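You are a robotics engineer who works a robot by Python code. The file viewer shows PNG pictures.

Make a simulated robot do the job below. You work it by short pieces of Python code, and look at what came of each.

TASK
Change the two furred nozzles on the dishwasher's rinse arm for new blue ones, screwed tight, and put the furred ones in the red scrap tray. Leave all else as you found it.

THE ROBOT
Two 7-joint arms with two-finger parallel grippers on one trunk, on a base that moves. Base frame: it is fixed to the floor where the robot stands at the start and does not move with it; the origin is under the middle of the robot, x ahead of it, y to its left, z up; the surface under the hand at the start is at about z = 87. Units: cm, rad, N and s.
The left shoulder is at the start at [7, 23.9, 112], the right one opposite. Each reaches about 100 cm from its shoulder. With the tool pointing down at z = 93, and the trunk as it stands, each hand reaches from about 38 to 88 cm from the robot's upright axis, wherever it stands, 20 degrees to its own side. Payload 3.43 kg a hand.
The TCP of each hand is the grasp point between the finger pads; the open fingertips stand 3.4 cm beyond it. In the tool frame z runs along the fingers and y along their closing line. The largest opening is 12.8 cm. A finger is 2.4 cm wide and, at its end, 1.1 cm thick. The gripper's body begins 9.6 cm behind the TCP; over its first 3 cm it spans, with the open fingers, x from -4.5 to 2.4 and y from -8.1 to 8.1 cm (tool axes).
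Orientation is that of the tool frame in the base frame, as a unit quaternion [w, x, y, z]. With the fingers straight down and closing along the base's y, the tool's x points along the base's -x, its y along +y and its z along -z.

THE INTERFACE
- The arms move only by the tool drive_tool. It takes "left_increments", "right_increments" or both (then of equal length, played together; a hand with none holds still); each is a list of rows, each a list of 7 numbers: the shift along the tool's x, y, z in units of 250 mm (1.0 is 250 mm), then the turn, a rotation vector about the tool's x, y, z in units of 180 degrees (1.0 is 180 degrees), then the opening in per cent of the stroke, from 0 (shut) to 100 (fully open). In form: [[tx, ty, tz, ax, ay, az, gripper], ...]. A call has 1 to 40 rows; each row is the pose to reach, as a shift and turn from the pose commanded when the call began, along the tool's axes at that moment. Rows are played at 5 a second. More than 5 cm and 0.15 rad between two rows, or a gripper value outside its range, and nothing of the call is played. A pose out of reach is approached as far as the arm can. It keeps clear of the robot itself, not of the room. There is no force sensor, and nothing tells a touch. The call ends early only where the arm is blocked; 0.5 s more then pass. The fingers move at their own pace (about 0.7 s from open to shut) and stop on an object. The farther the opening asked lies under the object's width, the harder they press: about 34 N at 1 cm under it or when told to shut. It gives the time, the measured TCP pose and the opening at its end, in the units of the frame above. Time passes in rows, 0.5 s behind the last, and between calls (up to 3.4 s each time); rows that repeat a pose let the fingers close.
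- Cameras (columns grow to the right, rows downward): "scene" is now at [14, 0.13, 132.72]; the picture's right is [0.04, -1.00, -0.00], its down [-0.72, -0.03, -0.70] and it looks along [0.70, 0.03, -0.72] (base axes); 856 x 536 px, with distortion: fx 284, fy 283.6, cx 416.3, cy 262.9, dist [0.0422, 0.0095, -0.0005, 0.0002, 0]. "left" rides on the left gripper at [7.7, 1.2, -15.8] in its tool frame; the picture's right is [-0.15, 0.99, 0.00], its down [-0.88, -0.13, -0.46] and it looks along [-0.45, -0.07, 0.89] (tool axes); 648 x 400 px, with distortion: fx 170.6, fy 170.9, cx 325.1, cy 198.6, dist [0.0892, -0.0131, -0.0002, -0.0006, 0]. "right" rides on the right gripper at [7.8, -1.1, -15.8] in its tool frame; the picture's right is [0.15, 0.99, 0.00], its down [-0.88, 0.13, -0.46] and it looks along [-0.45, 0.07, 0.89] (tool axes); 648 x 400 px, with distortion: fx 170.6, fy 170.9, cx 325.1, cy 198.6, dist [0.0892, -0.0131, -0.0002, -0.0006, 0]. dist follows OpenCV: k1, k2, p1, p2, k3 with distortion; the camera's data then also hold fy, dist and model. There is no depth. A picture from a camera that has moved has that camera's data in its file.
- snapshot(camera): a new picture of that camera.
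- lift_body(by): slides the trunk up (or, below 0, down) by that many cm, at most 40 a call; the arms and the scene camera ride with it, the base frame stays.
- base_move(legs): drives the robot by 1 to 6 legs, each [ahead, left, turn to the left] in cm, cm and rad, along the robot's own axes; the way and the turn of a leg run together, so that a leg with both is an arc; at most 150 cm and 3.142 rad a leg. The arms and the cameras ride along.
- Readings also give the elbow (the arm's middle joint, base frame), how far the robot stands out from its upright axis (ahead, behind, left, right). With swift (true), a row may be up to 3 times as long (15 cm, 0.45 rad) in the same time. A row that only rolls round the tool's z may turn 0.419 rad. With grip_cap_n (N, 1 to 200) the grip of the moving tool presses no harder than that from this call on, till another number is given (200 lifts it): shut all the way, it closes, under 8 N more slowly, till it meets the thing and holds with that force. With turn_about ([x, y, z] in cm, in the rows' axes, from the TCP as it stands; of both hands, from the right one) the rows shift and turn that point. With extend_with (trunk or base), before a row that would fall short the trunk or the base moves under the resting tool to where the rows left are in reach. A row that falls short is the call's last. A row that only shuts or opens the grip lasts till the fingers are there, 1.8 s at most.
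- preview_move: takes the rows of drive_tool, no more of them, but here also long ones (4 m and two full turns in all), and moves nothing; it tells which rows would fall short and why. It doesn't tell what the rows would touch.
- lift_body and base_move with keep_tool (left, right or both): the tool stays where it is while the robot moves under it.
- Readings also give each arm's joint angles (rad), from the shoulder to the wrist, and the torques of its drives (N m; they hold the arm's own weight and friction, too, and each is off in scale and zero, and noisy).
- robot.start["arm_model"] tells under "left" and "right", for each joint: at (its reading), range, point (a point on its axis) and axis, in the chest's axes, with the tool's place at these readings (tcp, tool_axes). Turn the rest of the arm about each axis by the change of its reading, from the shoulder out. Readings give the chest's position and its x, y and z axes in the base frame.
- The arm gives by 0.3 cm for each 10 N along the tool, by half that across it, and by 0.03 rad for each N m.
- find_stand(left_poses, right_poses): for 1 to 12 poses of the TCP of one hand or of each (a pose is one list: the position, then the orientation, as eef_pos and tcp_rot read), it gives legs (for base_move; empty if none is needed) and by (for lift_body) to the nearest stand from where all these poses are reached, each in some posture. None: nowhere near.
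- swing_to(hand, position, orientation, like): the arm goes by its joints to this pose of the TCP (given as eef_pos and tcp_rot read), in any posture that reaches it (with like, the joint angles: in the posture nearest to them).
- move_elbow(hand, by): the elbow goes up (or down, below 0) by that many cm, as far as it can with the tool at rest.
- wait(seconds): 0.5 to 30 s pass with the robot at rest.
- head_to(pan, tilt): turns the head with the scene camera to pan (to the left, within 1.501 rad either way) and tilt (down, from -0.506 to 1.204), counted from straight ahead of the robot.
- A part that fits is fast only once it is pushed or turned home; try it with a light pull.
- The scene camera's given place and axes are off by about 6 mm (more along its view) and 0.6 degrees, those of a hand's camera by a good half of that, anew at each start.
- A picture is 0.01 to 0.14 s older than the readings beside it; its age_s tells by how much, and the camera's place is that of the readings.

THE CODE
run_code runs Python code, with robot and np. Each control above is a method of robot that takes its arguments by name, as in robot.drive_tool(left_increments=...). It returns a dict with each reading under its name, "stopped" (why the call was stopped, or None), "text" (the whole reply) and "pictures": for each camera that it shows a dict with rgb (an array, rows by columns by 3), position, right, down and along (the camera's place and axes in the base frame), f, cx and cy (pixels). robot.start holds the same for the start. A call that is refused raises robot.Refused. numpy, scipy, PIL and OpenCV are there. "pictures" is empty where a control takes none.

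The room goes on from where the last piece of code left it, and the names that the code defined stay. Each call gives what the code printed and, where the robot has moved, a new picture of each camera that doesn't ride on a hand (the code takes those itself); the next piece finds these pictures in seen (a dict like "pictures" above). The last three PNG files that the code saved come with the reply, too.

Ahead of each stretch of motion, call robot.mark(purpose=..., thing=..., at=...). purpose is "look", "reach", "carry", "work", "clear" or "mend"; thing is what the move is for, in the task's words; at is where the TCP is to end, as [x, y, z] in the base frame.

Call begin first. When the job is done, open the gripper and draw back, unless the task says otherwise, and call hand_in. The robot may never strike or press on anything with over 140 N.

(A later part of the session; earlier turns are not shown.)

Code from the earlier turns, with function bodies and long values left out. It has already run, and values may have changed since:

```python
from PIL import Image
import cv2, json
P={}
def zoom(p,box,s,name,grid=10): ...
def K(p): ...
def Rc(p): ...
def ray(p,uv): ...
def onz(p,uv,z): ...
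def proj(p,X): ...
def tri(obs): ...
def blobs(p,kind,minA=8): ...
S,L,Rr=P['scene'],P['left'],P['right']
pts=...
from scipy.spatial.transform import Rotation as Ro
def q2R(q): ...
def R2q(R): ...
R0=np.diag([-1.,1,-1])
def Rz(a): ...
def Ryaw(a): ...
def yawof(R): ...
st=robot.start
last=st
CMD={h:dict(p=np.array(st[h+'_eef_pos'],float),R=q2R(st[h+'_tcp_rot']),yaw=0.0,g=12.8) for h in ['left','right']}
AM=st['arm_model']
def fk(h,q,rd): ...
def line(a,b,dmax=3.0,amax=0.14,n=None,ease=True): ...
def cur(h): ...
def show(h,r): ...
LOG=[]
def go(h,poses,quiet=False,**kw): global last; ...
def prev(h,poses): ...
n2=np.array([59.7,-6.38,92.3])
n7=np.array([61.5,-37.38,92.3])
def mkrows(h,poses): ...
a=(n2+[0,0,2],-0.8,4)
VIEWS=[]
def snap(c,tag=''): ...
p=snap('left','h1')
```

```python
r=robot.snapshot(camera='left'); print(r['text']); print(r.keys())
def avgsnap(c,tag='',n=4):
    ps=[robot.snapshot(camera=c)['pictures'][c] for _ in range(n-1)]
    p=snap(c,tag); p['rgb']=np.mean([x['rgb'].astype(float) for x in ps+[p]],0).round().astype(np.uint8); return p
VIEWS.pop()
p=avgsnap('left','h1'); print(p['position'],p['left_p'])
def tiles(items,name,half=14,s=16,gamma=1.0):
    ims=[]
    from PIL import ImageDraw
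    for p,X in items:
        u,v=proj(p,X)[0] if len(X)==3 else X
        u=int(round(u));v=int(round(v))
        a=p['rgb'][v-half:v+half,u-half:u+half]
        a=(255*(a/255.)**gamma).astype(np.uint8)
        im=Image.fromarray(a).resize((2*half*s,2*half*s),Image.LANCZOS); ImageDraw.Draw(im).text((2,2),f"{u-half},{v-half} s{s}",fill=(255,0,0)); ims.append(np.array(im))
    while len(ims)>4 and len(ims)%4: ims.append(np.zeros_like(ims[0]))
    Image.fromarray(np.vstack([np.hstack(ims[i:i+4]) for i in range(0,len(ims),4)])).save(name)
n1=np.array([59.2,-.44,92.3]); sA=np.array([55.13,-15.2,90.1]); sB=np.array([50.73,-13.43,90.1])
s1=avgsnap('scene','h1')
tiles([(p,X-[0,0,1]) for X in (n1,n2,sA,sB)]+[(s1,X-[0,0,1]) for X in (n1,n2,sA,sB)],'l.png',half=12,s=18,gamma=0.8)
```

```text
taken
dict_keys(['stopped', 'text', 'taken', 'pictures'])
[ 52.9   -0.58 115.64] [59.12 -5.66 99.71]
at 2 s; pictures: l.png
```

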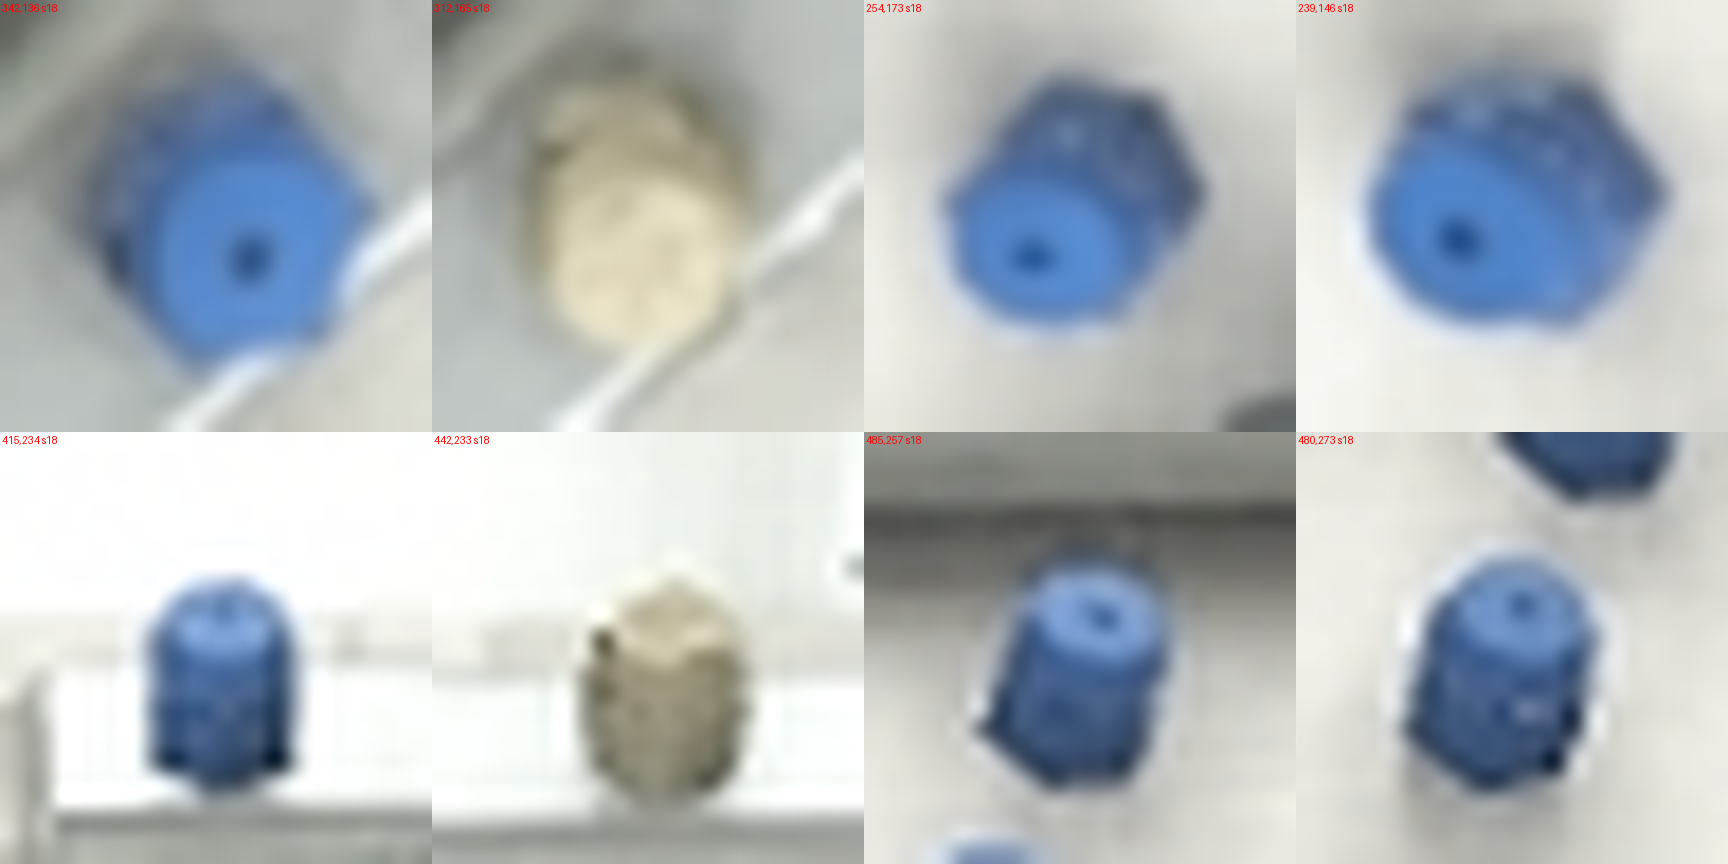

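```python
MOUNT={}
for h in ['left','right']:
    v=P[h]; MOUNT[h]=(v[h+'_R'].T@(v['position']-v[h+'_p']), v[h+'_R'].T@Rc(v).T); print(h,MOUNT[h])
def tcp_from_cam(v):
    t,Rm=MOUNT[v['cam']]; R=Rc(v).T@Rm.T; return v['position']-R@t,R
pp,RR=tcp_from_cam(VIEWS[3]); print(pp,Ro.from_matrix(RR@CMD['left']['R'].T).as_rotvec())
print([ (i,v['cam'],v['tag']) for i,v in enumerate(VIEWS)])
obs={'n1':[(0,(426.8,243.3)),(1,(318.5,194.8)),(2,(467.8,221.5)),(3,(342+250/18-.5,138+258/18-.5))],
'sA':[(0,(497.5,266.6)),(1,(244.4,181.3)),(2,(408.3,194.6)),(3,(254+(1033-864)/18-.5,173+257/18-.5))],
'sB':[(0,(492.1,282.1)),(1,(244.9,159.2)),(2,(423.2,178.2)),(3,(239+(1459-1296)/18-.5,146+241/18-.5))]}
for k,o in obs.items():
    print(k,tri([(VIEWS[i],uv) for i,uv in o]),tri([(VIEWS[i],uv) for i,uv in o if i in(1,3)]),o[-1])
```

```text
left (array([  7.789,   1.287, -15.942]), array([[-0.146, -0.88 , -0.452],
       [ 0.989, -0.129, -0.068],
       [ 0.002, -0.457,  0.889]]))
right (array([  7.723,  -1.138, -15.832]), array([[ 0.146, -0.879, -0.454],
       [ 0.989,  0.13 ,  0.066],
       [ 0.001, -0.459,  0.888]]))
[58.919 -5.699 99.701] [ 0.005 -0.004 -0.004]
[(0, 'scene', 'start'), (1, 'left', 'start'), (2, 'right', 'start'), (3, 'left', 'h1'), (4, 'scene', 'h1')]
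n1 (array([59.257, -0.484, 92.337]), [0.18, 0.11, 0.16, 0.18]) (array([59.695, -0.629, 91.19 ]), [0.02, 0.02]) (3, (355.3888888888889, 151.83333333333334))
sA (array([ 55.058, -15.19 ,  90.093]), [0.2, 0.12, 0.28, 0.11]) (array([ 54.941, -15.167,  90.245]), [0.05, 0.05]) (3, (262.8888888888889, 186.77777777777777))
sB (array([ 50.696, -13.423,  90.127]), [0.14, 0.12, 0.16, 0.06]) (array([ 50.641, -13.439,  90.211]), [0.06, 0.06]) (3, (247.55555555555554, 158.88888888888889))
at 2 s; pictures: none, as the robot has not moved
```

```python
from scipy.optimize import least_squares
from scipy.ndimage import gaussian_filter
from scipy.spatial import ConvexHull
def polycov(uv,X,Y,soft):
    H=ConvexHull(uv); d=np.max(H.equations[:,0,None,None]*X+H.equations[:,1,None,None]*Y+H.equations[:,2,None,None],0)
    return np.clip(0.5-d/soft,0,1)
def ring(c,r,z,n,ph=0): a=ph+np.arange(n)*2*np.pi/n; return np.c_[c[0]+r*np.cos(a),c[1]+r*np.sin(a),np.full(n,z)]
SS=3
def render(v,c,ph,shape,box,duv=(0,0),sig=0.7):
    # c: centre of top ; ph: azimuth of a flat's normal ; shape AF,h_hex,h,r_top
    AF,hh,h,rt=shape; zb=c[2]-h; Rv=AF/np.sqrt(3)
    xs=box[0]-.5+(np.arange((box[2]-box[0])*SS)+.5)/SS; ys=box[1]-.5+(np.arange((box[3]-box[1])*SS)+.5)/SS
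    X,Y=np.meshgrid(xs-duv[0],ys-duv[1])
    b=ring(c,Rv,zb,6,ph+np.pi/6); t=ring(c,Rv,zb+hh,6,ph+np.pi/6)
    pb,pt=proj(v,b),proj(v,t); pc0=proj(v,ring(c,max(rt,AF/2*0.97),zb+hh,16)); pc1=proj(v,ring(c,rt,c[2],16))
    hexa=polycov(np.vstack([pb,pt]),X,Y,1/SS); htop=polycov(pt,X,Y,1/SS); cone=polycov(np.vstack([pc0,pc1]),X,Y,1/SS); top=polycov(pc1,X,Y,1/SS)
    allm=np.maximum(hexa,cone); up=np.maximum(htop,cone)
    out=[]
    for m in (top,up-top,allm-up):
        m=gaussian_filter(m,sig*SS); out.append(m.reshape(m.shape[0]//SS,SS,-1,SS).mean((1,3)))
    return out
def chroma(v,box,kind):
    a=v['rgb'][box[1]:box[3],box[0]:box[2]].astype(float)
    return (a[...,2]-a[...,0]) if kind=='blue' else (a[...,0]-a[...,2])
def getbox(v,c,m=1.9):
    uv=proj(v,np.vstack([ring(c,m*0.75,c[2]+.3,12),ring(c,m*0.75,c[2]-2.3,12)])); lo=np.floor(uv.min(0)).astype(int)-1;hi=np.ceil(uv.max(0)).astype(int)+2
    return (lo[0],lo[1],hi[0],hi[1])
def resid(v,c,ph,shape,box,duv,sig,kind='blue'):
    ms=render(v,c,ph,shape,box,duv,sig); y=chroma(v,box,kind).ravel()
    A=np.c_[np.array([m.ravel() for m in ms]).T,np.ones(y.size)]
    co=np.linalg.lstsq(A,y,rcond=None)[0]; return A@co-y
SIG={'scene':0.6,'left':0.7,'right':1.1}
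def fitn(c,views,ph0,shape,fitshape=False,kind='blue'):
    boxes=[getbox(v,c) for v in views]
    def f(x):
        sh=x[1+2*len(views):] if fitshape else shape
        return np.concatenate([resid(v,c,x[0],sh,b,x[1+2*i:3+2*i],SIG[v['cam']],kind) for i,(v,b) in enumerate(zip(views,boxes))])
    x0=np.r_[ph0,np.zeros(2*len(views)),shape if fitshape else []]
    r=least_squares(lambda d:f(x0+d-1),np.ones(len(x0)),diff_step=0.01,max_nfev=25); return x0+r.x-1,np.sqrt(np.mean(r.fun**2))
shape=np.array([1.7,1.4,2.0,0.65])
for k,c in [('n1',n1),('sA',sA),('sB',sB)]:
    for ph0 in (0,0.35,0.7):
        x,e=fitn(c,[VIEWS[i] for i in (4,1,3)],ph0,shape,True); print(k,round(np.degrees(x[0])%60,1),x[1:],round(e,2))
```

```text
n1 31.4 [-0.062  1.829 -0.206 -0.706 -0.385 -0.747  1.811  1.654  1.576  0.743] 6.16
n1 30.4 [-0.035  1.217 -0.242 -0.288 -0.174 -0.446  1.848  1.458  1.803  0.739] 6.17
n1 30.5 [-0.038  1.227 -0.242 -0.28  -0.169 -0.444  1.858  1.418  1.784  0.741] 6.17
sA 9.7 [-0.564  1.068 -0.171 -0.495 -0.469 -1.077  1.804  1.077  1.858  0.796] 5.61
sA 9.7 [-0.565  1.069 -0.168 -0.496 -0.468 -1.078  1.804  1.076  1.857  0.796] 5.61
sA 9.6 [-0.563  1.068 -0.169 -0.494 -0.47  -1.074  1.804  1.076  1.858  0.796] 5.61
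sB 14.9 [-0.639  0.968 -0.009 -0.115  0.044 -0.713  1.813  1.106  1.823  0.788] 6.52
sB 15.0 [-0.639  0.967 -0.009 -0.115  0.044 -0.713  1.813  1.106  1.822  0.788] 6.52
sB 15.0 [-0.64   0.969 -0.008 -0.115  0.044 -0.714  1.813  1.104  1.82   0.788] 6.52
at 2 s; pictures: none, as the robot has not moved
```

```python
shape=np.array([1.8,1.1,1.9,0.78])
def scan(c,views,kind,shape=shape):
    out=[]
    for v in views:
        b=getbox(v,c); es=[];ds=[]
        for ph in np.radians(np.arange(0,60,5)):
            r=least_squares(lambda d:resid(v,c,ph,shape,b,d-5,SIG[v['cam']],kind),[5.,5.],diff_step=0.01,max_nfev=12); es.append(np.sqrt(np.mean(r.fun**2)));ds.append(r.x-5)
        i=np.argmin(es); print(v['cam'],v['tag'],'best',i*5,'duv',ds[i],'uv',proj(v,c)[0]+ds[i],np.round(es,2)); out.append(proj(v,c)[0]+ds[i])
    return out
o=scan(n2,[VIEWS[i] for i in (4,1,3,2)],'tan')
print(tri(list(zip([VIEWS[i] for i in (4,1,3,2)],o))))
o=scan(n7,[VIEWS[i] for i in (4,1,2)],'tan')
print(tri(list(zip([VIEWS[i] for i in (4,1,2)],o))))
for c in (n1,sA,sB):
    o=scan(c,[VIEWS[i] for i in (4,1,3,2)],'blue')
    print(tri(list(zip([VIEWS[i] for i in (4,1,3,2)],o))))
```

```text
scene h1 best 25 duv [0.131 1.195] uv [454.936 243.209] [3.3  3.28 3.26 3.22 3.18 3.17 3.19 3.21 3.24 3.27 3.29 3.3 ]
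left start best 5 duv [-0.498 -0.246] uv [290.345 200.594] [6.31 6.3  6.31 6.33 6.35 6.37 6.38 6.39 6.39 6.38 6.37 6.34]
left h1 best 35 duv [-0.956 -0.7  ] uv [323.059 179.116] [4.79 4.8  4.79 4.76 4.72 4.67 4.63 4.6  4.61 4.64 4.69 4.75]
right start best 10 duv [0.002 0.598] uv [441.62 219.71] [2.18 2.18 2.18 2.18 2.18 2.19 2.2  2.19 2.19 2.19 2.18 2.18]
(array([59.628, -6.425, 92.263]), [0.18, 0.06, 0.08, 0.23])
scene h1 best 20 duv [-0.521  1.187] uv [601.981 240.46 ] [5.83 5.8  5.78 5.77 5.77 5.77 5.78 5.8  5.83 5.86 5.92 5.89]
left start best 40 duv [-0.691  0.017] uv [143.811 227.635] [3.5  3.53 3.56 3.6  3.64 3.59 3.51 3.46 3.44 3.44 3.46 3.47]
right start best 30 duv [-0.294  1.943] uv [314.261 211.093] [3.63 3.63 3.61 3.58 3.54 3.49 3.44 3.44 3.49 3.54 3.58 3.61]
(array([ 61.651, -37.444,  92.235]), [0.31, 0.19, 0.39])
scene h1 best 30 duv [-0.026  1.253] uv [426.885 244.206] [5.3  5.26 5.16 4.99 4.79 4.57 4.44 4.6  4.8  5.01 5.17 5.27]
left start best 30 duv [-0.267 -0.139] uv [318.668 194.809] [7.35 7.34 7.32 7.3  7.3  7.25 7.24 7.25 7.27 7.28 7.31 7.33]
left h1 best 35 duv [ 0.066 -0.16 ] uv [355.651 149.673] [7.75 7.77 7.66 7.48 7.28 7.08 6.95 6.93 7.04 7.21 7.42 7.62]
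right start best 30 duv [0.057 0.968] uv [467.526 221.632] [4.21 4.21 4.17 4.1  4.   3.88 3.77 3.78 3.88 3.99 4.09 4.17]
(array([59.235, -0.431, 92.204]), [0.22, 0.07, 0.02, 0.26])
scene h1 best 10 duv [-0.537  0.98 ] uv [497.506 266.629] [7.6  7.48 7.4  7.49 7.63 7.75 7.85 7.91 7.93 7.9  7.83 7.73]
left start best 10 duv [-0.216 -0.443] uv [244.894 181.408] [4.98 4.97 4.95 4.96 4.98 5.01 5.02 5.02 5.03 5.03 5.02 5.  ]
left h1 best 5 duv [-0.535 -1.006] uv [263.274 186.604] [4.69 4.63 4.63 4.68 4.76 4.84 4.91 4.95 4.96 4.93 4.88 4.8 ]
right start best 25 duv [-0.035  0.842] uv [408.421 194.578] [3.04 3.02 3.   2.97 2.95 2.94 2.97 2.99 3.02 3.04 3.05 3.05]
(array([ 55.082, -15.157,  90.058]), [0.16, 0.08, 0.11, 0.27])
scene h1 best 10 duv [-0.611  0.883] uv [491.965 282.553] [10.34 10.25 10.19 10.21 10.28 10.36 10.43 10.48 10.51 10.51 10.48 10.42]
left start best 15 duv [-0.055 -0.083] uv [245.605 159.366] [4.6  4.48 4.35 4.26 4.26 4.38 4.48 4.62 4.72 4.77 4.75 4.69]
left h1 best 15 duv [-0.027 -0.671] uv [248.135 158.734] [5.41 5.1  4.9  4.82 4.87 5.03 5.25 5.5  5.73 5.9  5.86 5.72]
right start best 15 duv [-0.296  0.933] uv [423.032 178.574] [1.6  1.55 1.51 1.5  1.52 1.57 1.66 1.77 1.79 1.76 1.72 1.66]
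(array([ 50.752, -13.393,  90.014]), [0.15, 0.08, 0.09, 0.22])
at 2 s; pictures: none, as the robot has not moved
```

```python
n2=np.array([59.65,-6.42,92.2])
OFF={'left':np.array([0.03,-0.07,-0.27]),'right':np.zeros(3)}
go('left',line(cur('left'),(np.array([59.65,-6.42,96.3])-OFF['left'],-1.047,3.6),dmax=1.5))
p=avgsnap('left','h2'); print(len(VIEWS)-1,tcp_from_cam(p)[0]-CMD['left']['p'],last['chest position'])
def overlay(p,box,s,name,pts=[],lines=[]):
    from PIL import ImageDraw
    zoom(p,box,s,name); im=Image.open(name); d=ImageDraw.Draw(im)
    f=lambda X:[tuple(x) for x in (proj(p,X)-np.array(box[:2])+.5)*s]
    for X in pts:
        x,y=f(X)[0]; d.ellipse([x-3,y-3,x+3,y+3],outline=(255,0,0))
    for Ls in lines: d.line(f(Ls),fill=(0,255,0))
    im.save(name)
def tool(p,h,X,cam=True):
    if cam and p['cam']==h: t,R=tcp_from_cam(p)
    else: t,R=p[h+'_p'],p[h+'_R']
    return np.atleast_2d(X)@R.T+t
def fingerlines(p,h):
    g=p[h+'_g']/2
    return [tool(p,h,[[1.2,s*g,0],[1.2,s*g,3.4],[-1.2,s*g,3.4],[-1.2,s*g,0]]) for s in(-1,1)]+[tool(p,h,[[0,0,0],[0,0,3.4],[0,0,6]])]
overlay(p,(260,130,390,240),10,'l.png',pts=[n2,n1],lines=fingerlines(p,'left'))
s=avgsnap('scene','h2'); overlay(s,(410,200,500,270),14,'a.png',pts=[n2,n1],lines=fingerlines(s,'left'))
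```

```text
t=4.0 left pos [59.81 -6.29 96.53] err [ 0.19  0.06 -0.04] yaw -1.047 roterr [ 0.004 -0.005 -0.   ] open 3.61 stopped None
   q [1.665, 0.126, -1.473, 1.499, -1.494, 1.684, -2.806] tau [28.36, 0.47, 11.9, 0.46, 0.03, 0.2, -0.05] elbow [49.73, 26.07, 116.24]
5 [ 0.051  0.067 -0.072] [0.5, -0.19, 111.96]
at 4 s; pictures: scene, l.png, a.png
```

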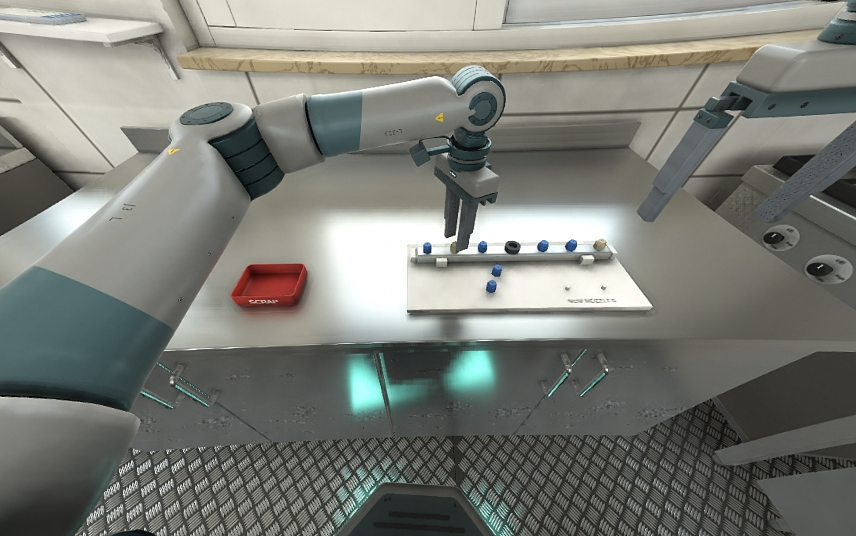

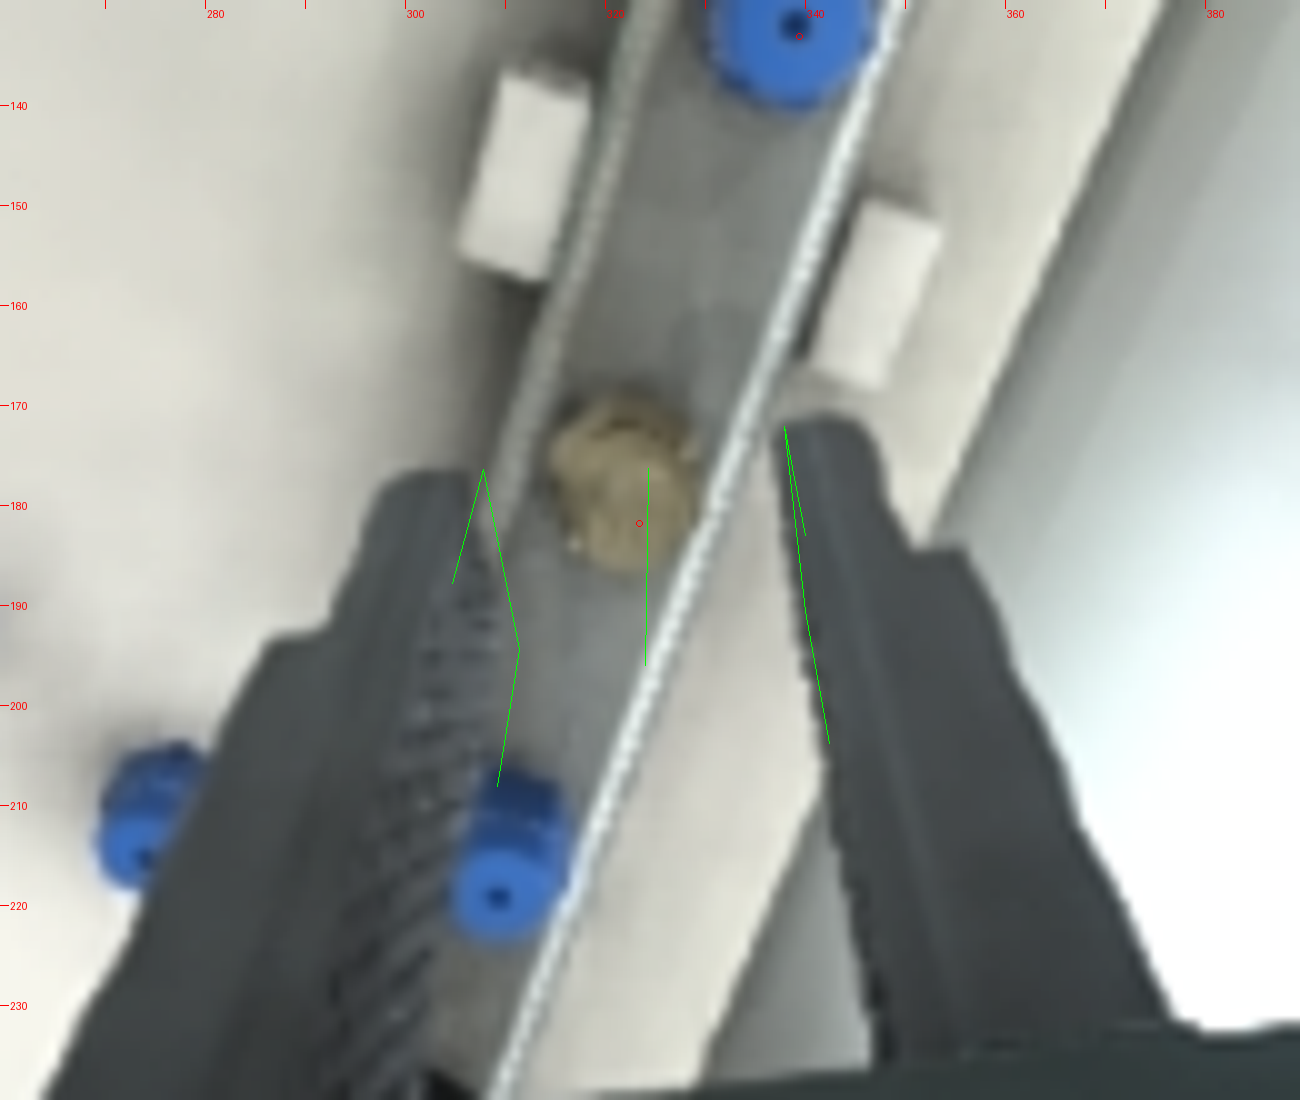

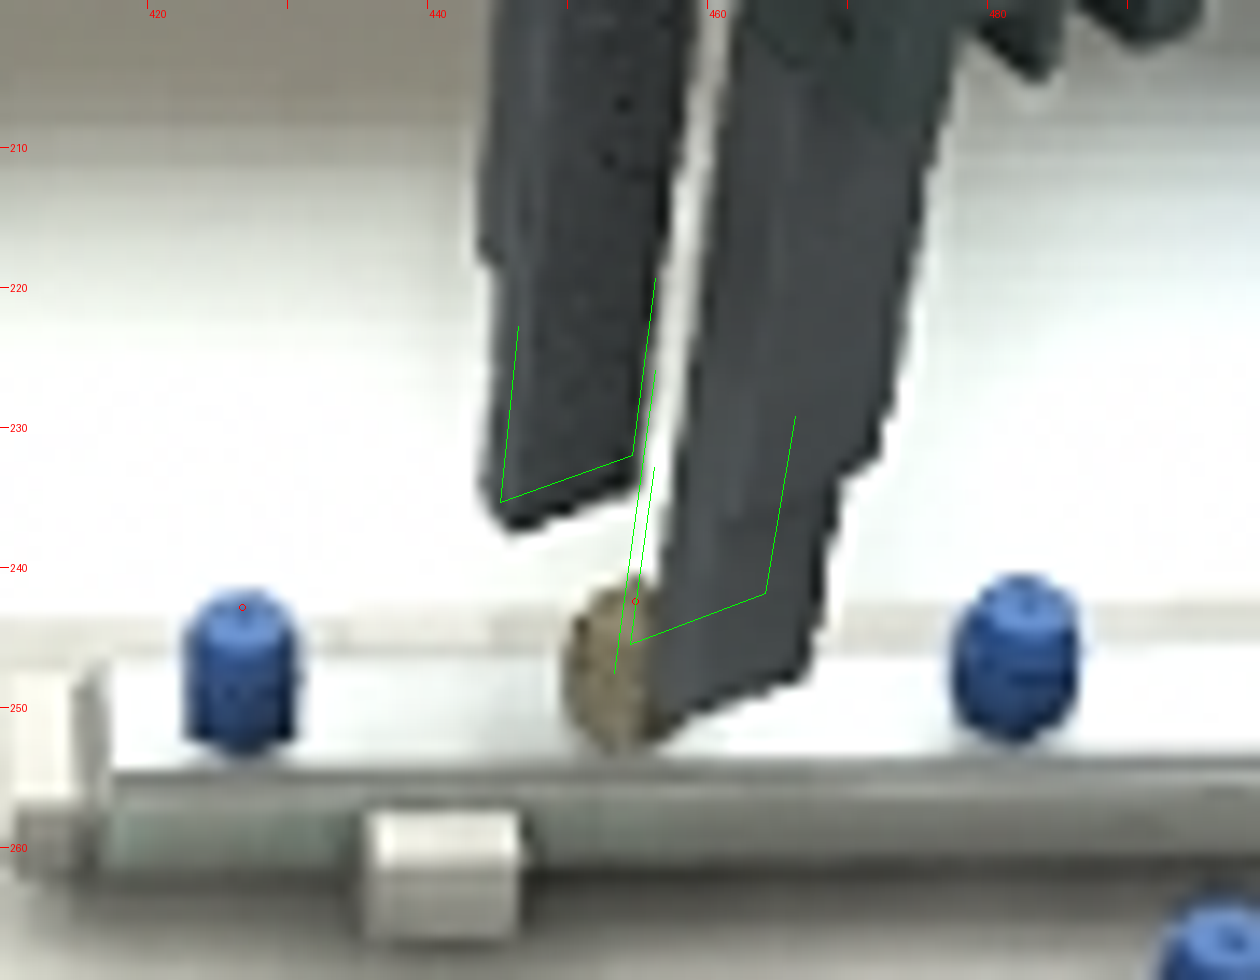

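```python
def fituv(v,c,kind,ph=None,shape=shape,verbose=False):
    b=getbox(v,c); best=None
    for a in (np.radians(np.arange(0,60,10)) if ph is None else [ph]):
        r=least_squares(lambda d:resid(v,c,a,shape,b,d-5,SIG[v['cam']],kind),[5.,5.],diff_step=0.01,max_nfev=15); e=np.sqrt(np.mean(r.fun**2))
        if best is None or e<best[0]: best=(e,a,r.x-5)
    if verbose: print(v['cam'],v['tag'],np.round(best[0],2),np.degrees(best[1]).round(),best[2])
    return proj(v,c)[0]+best[2]
n3=np.array([60.0,-12.4,92.2]); n5=np.array([60.87,-25.45,92.2]); n6=np.array([61.2,-31.45,92.2])
PT={'n1':n1,'n2':n2,'n3':n3,'n5':n5,'n6':n6,'n7':n7,'sA':sA,'sB':sB}
PH={'n1':np.radians(31),'sA':np.radians(10),'sB':np.radians(15)}
OBS=[]
def addobs(i,names,w=0.3):
    for k in names:
        kind='tan' if k in('n2','n7') else 'blue'
        uv=fituv(VIEWS[i],PT[k],kind,PH.get(k),verbose=True); OBS.append((i,k,uv,w*(2 if kind=='tan' else 1)))
addobs(4,['n1','n2','n3','n5','n6','n7','sA','sB']); addobs(1,['n1','n2','n5','n6','n7','sA','sB']); addobs(2,['n1','n2','n5','n6','n7','sA','sB']); addobs(3,['n1','n2','sA','sB']); addobs(5,['n1','n2','n3','sB'])
scan(n2,[VIEWS[5]],'tan')
def ftips(v): g=v[v['cam']+'_g']/2; return tool(v,v['cam'],[[1.2,-g,3.4],[1.2,g,3.4],[-1.2,-g,3.4],[-1.2,g,3.4]])
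tiles([(VIEWS[i],X) for i in (1,3,5) for X in ftips(VIEWS[i])],'l.png',half=8,s=24,gamma=0.6)
for i in (1,3,5): print(proj(VIEWS[i],ftips(VIEWS[i])))
tiles([(VIEWS[5],n2-[0,0,.8])],'a.png',half=14,s=28,gamma=0.7)
```

```text
scene h1 4.46 31.0 [-0.026  1.256]
scene h1 3.25 20.0 [-0.009  0.713]
scene h1 4.49 0.0 [-0.213  1.18 ]
scene h1 6.05 20.0 [-0.425  1.596]
scene h1 6.65 0.0 [-0.609  1.503]
scene h1 5.77 20.0 [-0.521  1.187]
scene h1 7.4 10.0 [-0.537  0.98 ]
scene h1 10.21 15.0 [-0.607  0.887]
left start 7.24 31.0 [-0.268 -0.142]
left start 6.25 0.0 [-0.356  0.175]
left start 8.62 30.0 [-0.784 -0.315]
left start 7.76 40.0 [-0.734 -0.22 ]
left start 3.44 40.0 [-0.691  0.017]
left start 4.95 10.0 [-0.216 -0.443]
left start 4.26 15.0 [-0.055 -0.083]
right start 3.75 31.0 [0.06  0.973]
right start 2.14 10.0 [0.345 1.034]
right start 3.46 30.0 [0.235 0.745]
right start 3.49 30.0 [0.261 0.93 ]
right start 3.44 30.0 [-0.294  1.943]
right start 3.0 10.0 [-0.031  0.825]
right start 1.5 15.0 [-0.296  0.933]
left h1 6.93 31.0 [ 0.06  -0.162]
left h1 4.67 40.0 [-0.543 -0.376]
left h1 4.63 10.0 [-0.526 -1.007]
left h1 4.82 15.0 [-0.027 -0.671]
left h2 7.07 31.0 [-0.047 -0.876]
left h2 3.57 30.0 [-1.349 -1.052]
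left h2 8.08 10.0 [-0.247 -0.428]
left h2 4.88 15.0 [-0.434 -1.27 ]
left h2 best 30 duv [-1.349 -1.052] uv [322.148 180.816] [3.81 3.81 3.78 3.73 3.65 3.6  3.57 3.58 3.62 3.68 3.74 3.79]
[[269.949 181.552]
 [377.886 166.355]
 [275.597 199.143]
 [377.908 185.517]]
[[297.811 177.79 ]
 [348.243 170.696]
 [302.015 195.652]
 [349.848 189.283]]
[[307.8   176.421]
 [337.912 172.189]
 [311.493 194.403]
 [340.057 190.603]]
at 4 s; pictures: l.png, a.png
```

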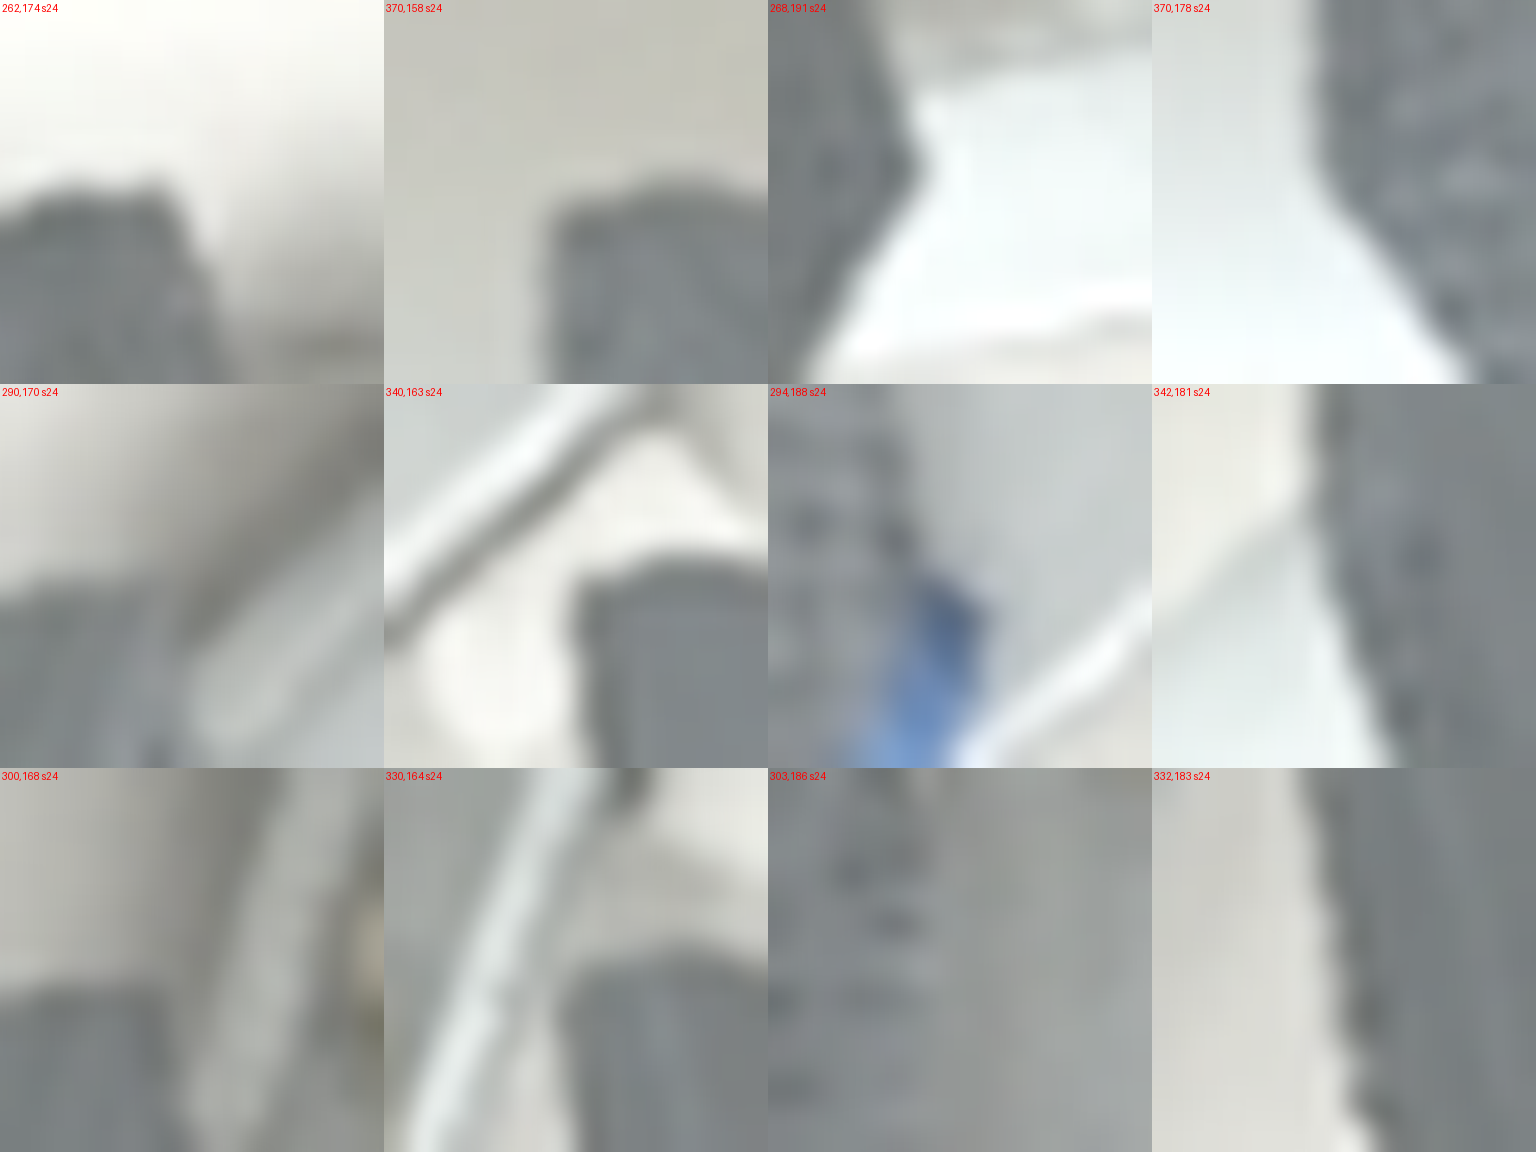

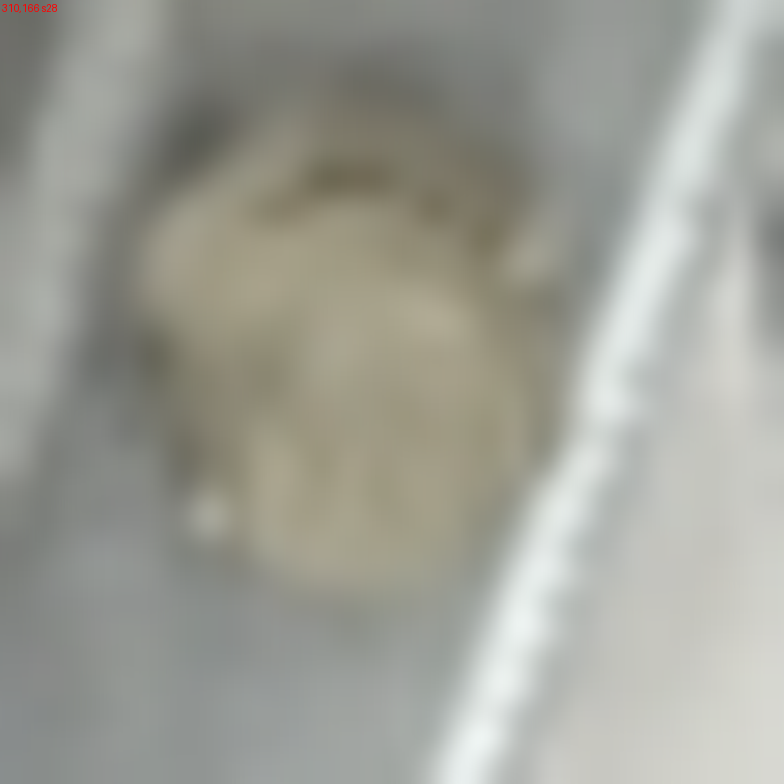

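```python
TOBS=[('left',(1,-1,12.83),(268.6,181.1)),('left',(1,1,12.83),(376.4,166.05)),('left',(-1,-1,12.83),(274.25,197.7)),('left',(-1,1,12.83),(376.2,184.9)),
('left',(1,1,6.04),(347.25,170.45)),('left',(1,-1,6.04),(296.4,177.45)),('left',(1,-1,3.61),(306.5,176.3)),('left',(1,1,3.61),(336.7,171.9))]
def pj(v,Xc):
    x=Xc[0]/Xc[2];y=Xc[1]/Xc[2];k1,k2,p1,p2,_=v['dist'];r2=x*x+y*y;f=1+k1*r2+k2*r2*r2
    return np.array([v['f']*(x*f+2*p1*x*y+p2*(r2+2*x*x))+v['cx'],v['fy']*(y*f+p1*(r2+2*y*y)+2*p2*x*y)+v['cy']])
CAL={}
def rv2R(w): return cv2.Rodrigues(np.array(w,float))[0]
def BA(verbose=True):
    names=sorted({o[1] for o in OBS}); vs=sorted({o[0] for o in OBS}); cams=['scene','left','right']
    def unpack(x):
        cal={c:x[6*i:6*i+6] for i,c in enumerate(cams)}; k=18
        pv={v:x[k+6*i:k+6*i+6] for i,v in enumerate(vs)}; k+=6*len(vs)
        pts={n:x[k+3*i:k+3*i+3] for i,n in enumerate(names)}; k+=3*len(names)
        return cal,pv,pts,x[k:]
    def cam(v,cal,d):
        # returns true camera position, rotation (cols = cam axes)
        R=Rc(v).T; p=v['position']
        if v['cam']!='scene':
            t,Rt=tcp_from_cam(v); dR=rv2R(d[3:]); p=t+d[:3]+dR@(p-t); R=dR@R
        else: p=p+d[:3]; R=rv2R(d[3:])@R
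        return p+R@cal[:3], R@rv2R(cal[3:])
    def f(x):
        cal,pv,pts,ex=unpack(x); r=[]
        cs={i:cam(VIEWS[i],cal[VIEWS[i]['cam']],pv[i]) for i in vs}
        for i,k,uv,w in OBS:
            p,R=cs[i]; r+=list((pj(VIEWS[i],R.T@(pts[k]-p))-uv)/w)
        for h,(sx,sy,g),uv in TOBS:
            t,Rm=MOUNT[h]; p=t+Rm@cal[h][:3]; R=Rm@rv2R(cal[h][3:])
            r+=list((pj(P[h],R.T@(np.array([sx*(1.2+ex[0]),sy*(g/2+ex[1]),3.4+ex[2]])-p))-uv)/0.3)
        for c in cams:
            s=1 if c=='scene' else .6; r+=list(cal[c][:3]/(0.4*s))+list(cal[c][3:]/(0.007*s))
        for i in vs: r+=list(pv[i][:3]/0.05)+list(pv[i][3:]/0.0015)
        r+=list(ex/0.05)
        # nozzles on the arm: one straight line, equal pitch
        if all(k in pts for k in('n1','n2','n3')): r+=list((pts['n1']+pts['n3']-2*pts['n2'])/0.04)
        if all(k in pts for k in('n5','n6','n7')): r+=list((pts['n5']+pts['n7']-2*pts['n6'])/0.04); r+=list((pts['n3']-pts['n1']-pts['n7']+pts['n5'])/0.04)
        r+=[(pts[k][2]-pts['n1'][2])/0.05 for k in pts if k[0]=='n']
        return np.array(r)
    x0=np.r_[np.zeros(18+6*len(vs)),np.concatenate([PT[n] for n in names]),0,0,0]
    r=least_squares(f,x0,loss='soft_l1',f_scale=1.5,x_scale='jac'); cal,pv,pts,ex=unpack(r.x)
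    CAL.update(cal); CAL['pv']=pv
    if verbose:
        print('cost',r.cost,len(r.fun),'ex',ex)
        for c in cams: print(c,cal[c])
        for n in names: print(n,pts[n])
        for i in vs:
            if VIEWS[i]['cam']!='scene': print(i,VIEWS[i]['tag'],'tcp',tcp_from_cam(VIEWS[i])[0]+pv[i][:3],pv[i])
        print('worst',[(OBS[j//2][:2],round(r.fun[j],1)) for j in np.argsort(-abs(r.fun[:2*len(OBS)]))[:5]])
    return pts
def calv(v):
    c=CAL[v['cam']]; R=Rc(v).T; w=dict(v); w['position']=v['position']+R@c[:3]; R2=R@rv2R(c[3:]); w['right'],w['down'],w['along']=R2.T; w['raw']=v; return w
pts=BA()
```

```text
cost 8.95774043755474 142 ex [-0.036  0.02   0.007]
scene [ 0.001 -0.039 -0.278  0.004 -0.002 -0.002]
left [ 0.105  0.059 -0.089 -0.001  0.003 -0.002]
right [ 0.121 -0.05  -0.009  0.002 -0.     0.001]
n1 [59.308 -0.32  92.334]
n2 [59.706 -6.311 92.333]
n3 [ 60.112 -12.302  92.33 ]
n5 [ 60.844 -25.31   92.334]
n6 [ 61.244 -31.301  92.333]
n7 [ 61.651 -37.297  92.338]
sA [ 55.163 -15.053  90.185]
sB [ 50.831 -13.298  90.139]
1 start tcp [ 52.178   1.728 107.561] [-0.003 -0.012 -0.001  0.     0.    -0.   ]
2 start tcp [ 47.708 -36.806 112.42 ] [-0.003  0.005 -0.001 -0.     0.    -0.   ]
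3 h1 tcp [58.921 -5.7   99.697] [ 0.002 -0.    -0.005 -0.    -0.     0.   ]
5 h2 tcp [59.677 -6.275 96.501] [ 0.006  0.008  0.003 -0.    -0.     0.   ]
worst [((5, 'n2'), np.float64(1.2)), ((2, 'n7'), np.float64(-1.2)), ((4, 'sA'), np.float64(0.9)), ((4, 'n3'), np.float64(-0.8)), ((2, 'sA'), np.float64(0.7))]
at 4 s; pictures: none, as the robot has not moved
```

```python
PT.update(pts)
c=cur('left'); tgt=c[0]+np.array([0.02,-0.04,-2.38])
ps=line(c,(tgt,c[1],3.2),n=3)+[(tgt,c[1],3.2),(tgt,c[1],0)]
go('left',ps)
p=avgsnap('left','g1'); print(len(VIEWS)-1,tcp_from_cam(p)[0])
pc=calv(p)
def fingerlines(p,h):
    raw=p.get('raw',p); g=raw[h+'_g']/2
    return [tool(raw,h,[[1.17,s*g,0],[1.17,s*g,3.4],[-1.17,s*g,3.4],[-1.17,s*g,0]]) for s in(-1,1)]
overlay(pc,(280,140,370,230),10,'l.png',pts=[PT['n2'],PT['n3']],lines=fingerlines(pc,'left'))
s=calv(avgsnap('scene','g1')); overlay(s,(410,210,500,275),14,'a.png',pts=[PT['n2'],PT['n1']],lines=fingerlines(s,'left'))
s=calv(avgsnap('right','g1')); overlay(s,(395,185,495,245),12,'r.png',pts=[PT['n2'],PT['n1']],lines=fingerlines(s,'left'))
```

```text
t=5.6 left pos [59.65 -6.28 94.35] err [0.01 0.11 0.16] yaw -1.047 roterr [-0.002 -0.003 -0.   ] open 1.98 stopped None
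   q [1.632, 0.129, -1.491, 1.508, -1.52, 1.658, -2.805] tau [28.17, 0.27, 10.65, -0.13, -0.09, 0.61, -0.02] elbow [49.56, 26.08, 115.22]
7 [59.706 -6.382 94.243]
at 6 s; pictures: scene, l.png, a.png, r.png
```

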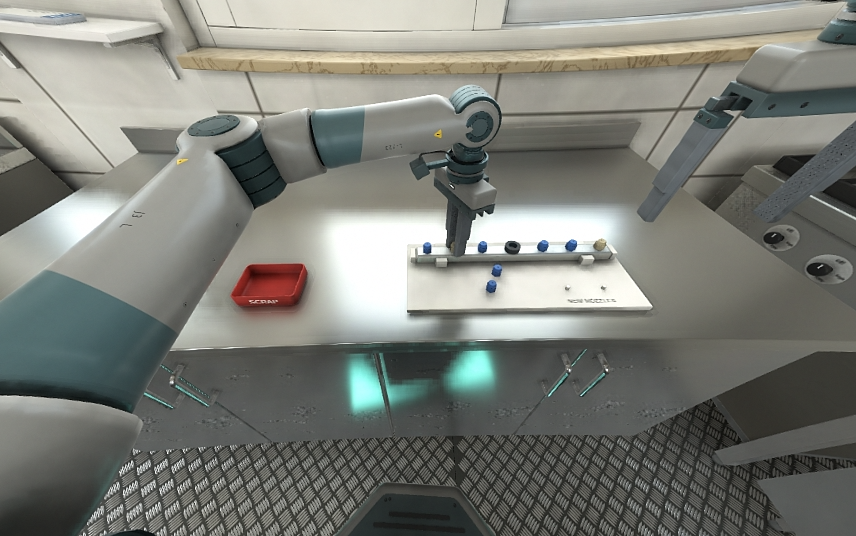

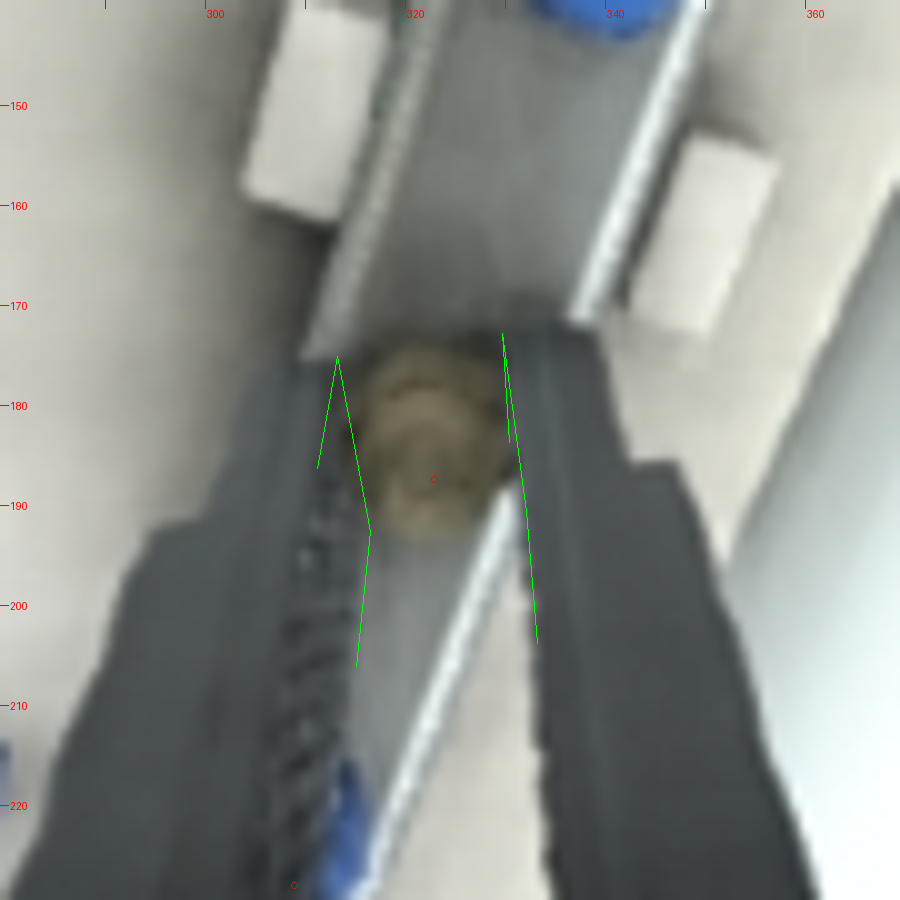

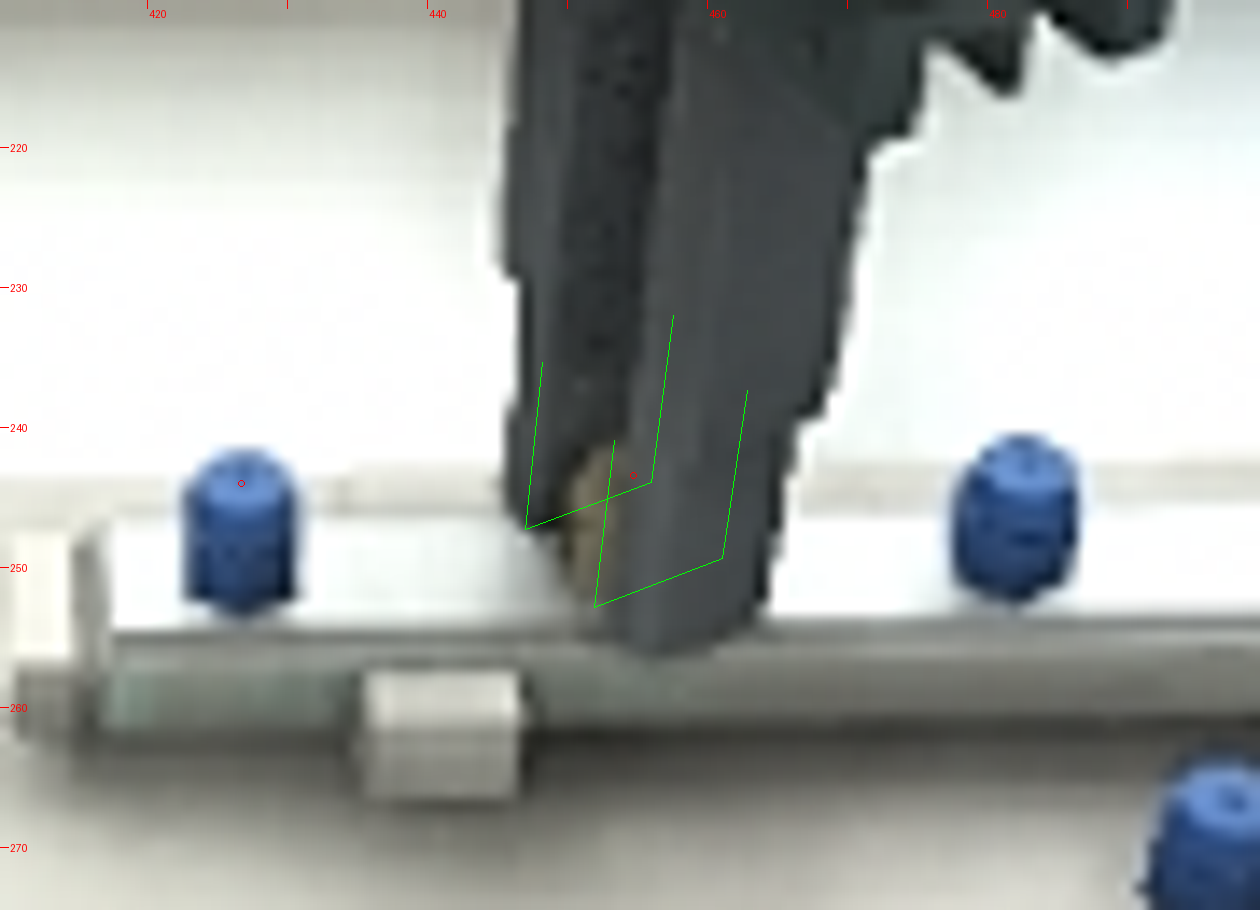

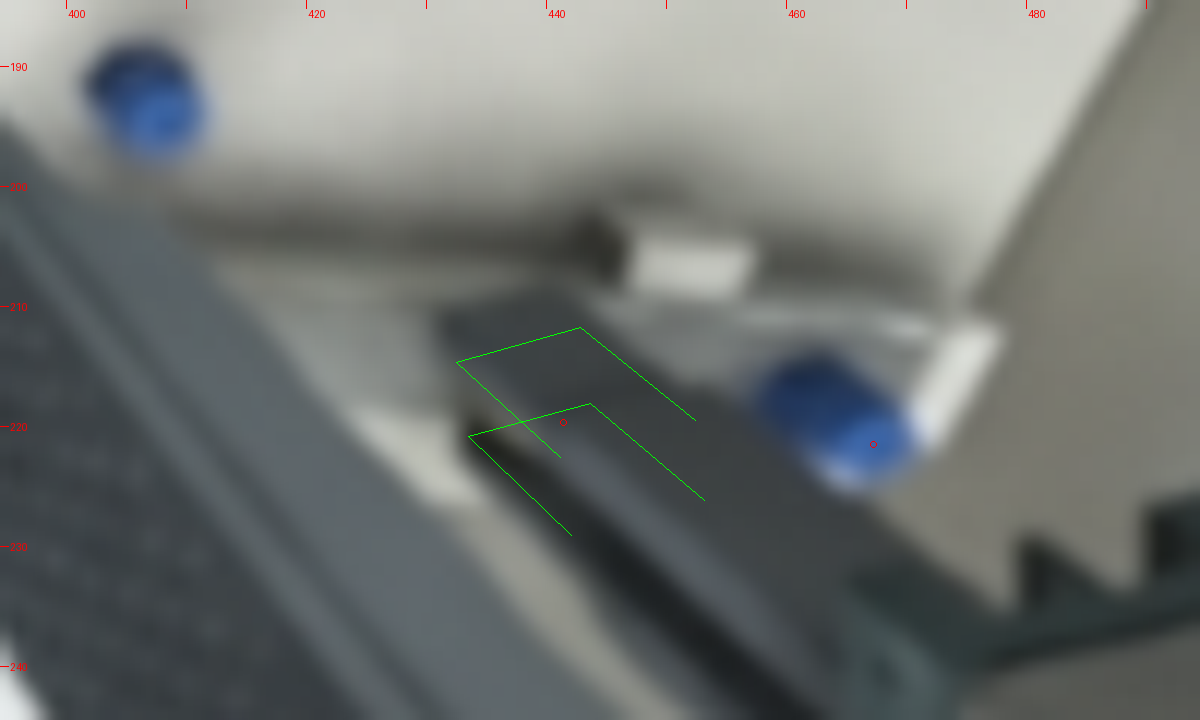

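```python
robot.mark(purpose='work',thing='left furred nozzle',at=[59.7,-6.3,94.4])
c=cur('left')
go('left',line(c,(c[0]+[0,0,0.02],c[1]+0.4,0),n=4)+line((c[0]+[0,0,0.02],c[1]+0.4,0),(c[0]+[0,0,0.05],c[1]+1.57,0),n=6))
def look(h,tag,names=('n2',),sbox=(410,210,500,275),other=None):
    p=avgsnap(h,tag); print('view',len(VIEWS)-1,'tcp cam',tcp_from_cam(p)[0]); pc=calv(p)
    overlay(pc,(265,130,385,235),9,'l.png',pts=[PT[k] for k in names],lines=fingerlines(pc,h))
    s=calv(avgsnap('scene',tag)); overlay(s,sbox,12,'a.png',pts=[PT[k] for k in names])
    return pc,s
pc,s=look('left','u1',('n1','n2','n3'))
```

```text
t=8.2 left pos [59.78 -6.23 94.28] err [0.14 0.16 0.04] yaw 0.523 roterr [ 0.002 -0.006  0.003] open 1.98 stopped None
   q [1.662, 0.131, -1.531, 1.515, -1.494, 1.625, -1.227] tau [27.61, -2.32, 13.03, 1.55, 1.07, -0.54, 0.02] elbow [49.58, 26.46, 116.18]
view 10 tcp cam [59.778 -6.291 94.238]
at 8 s; pictures: scene, l.png, a.png
```

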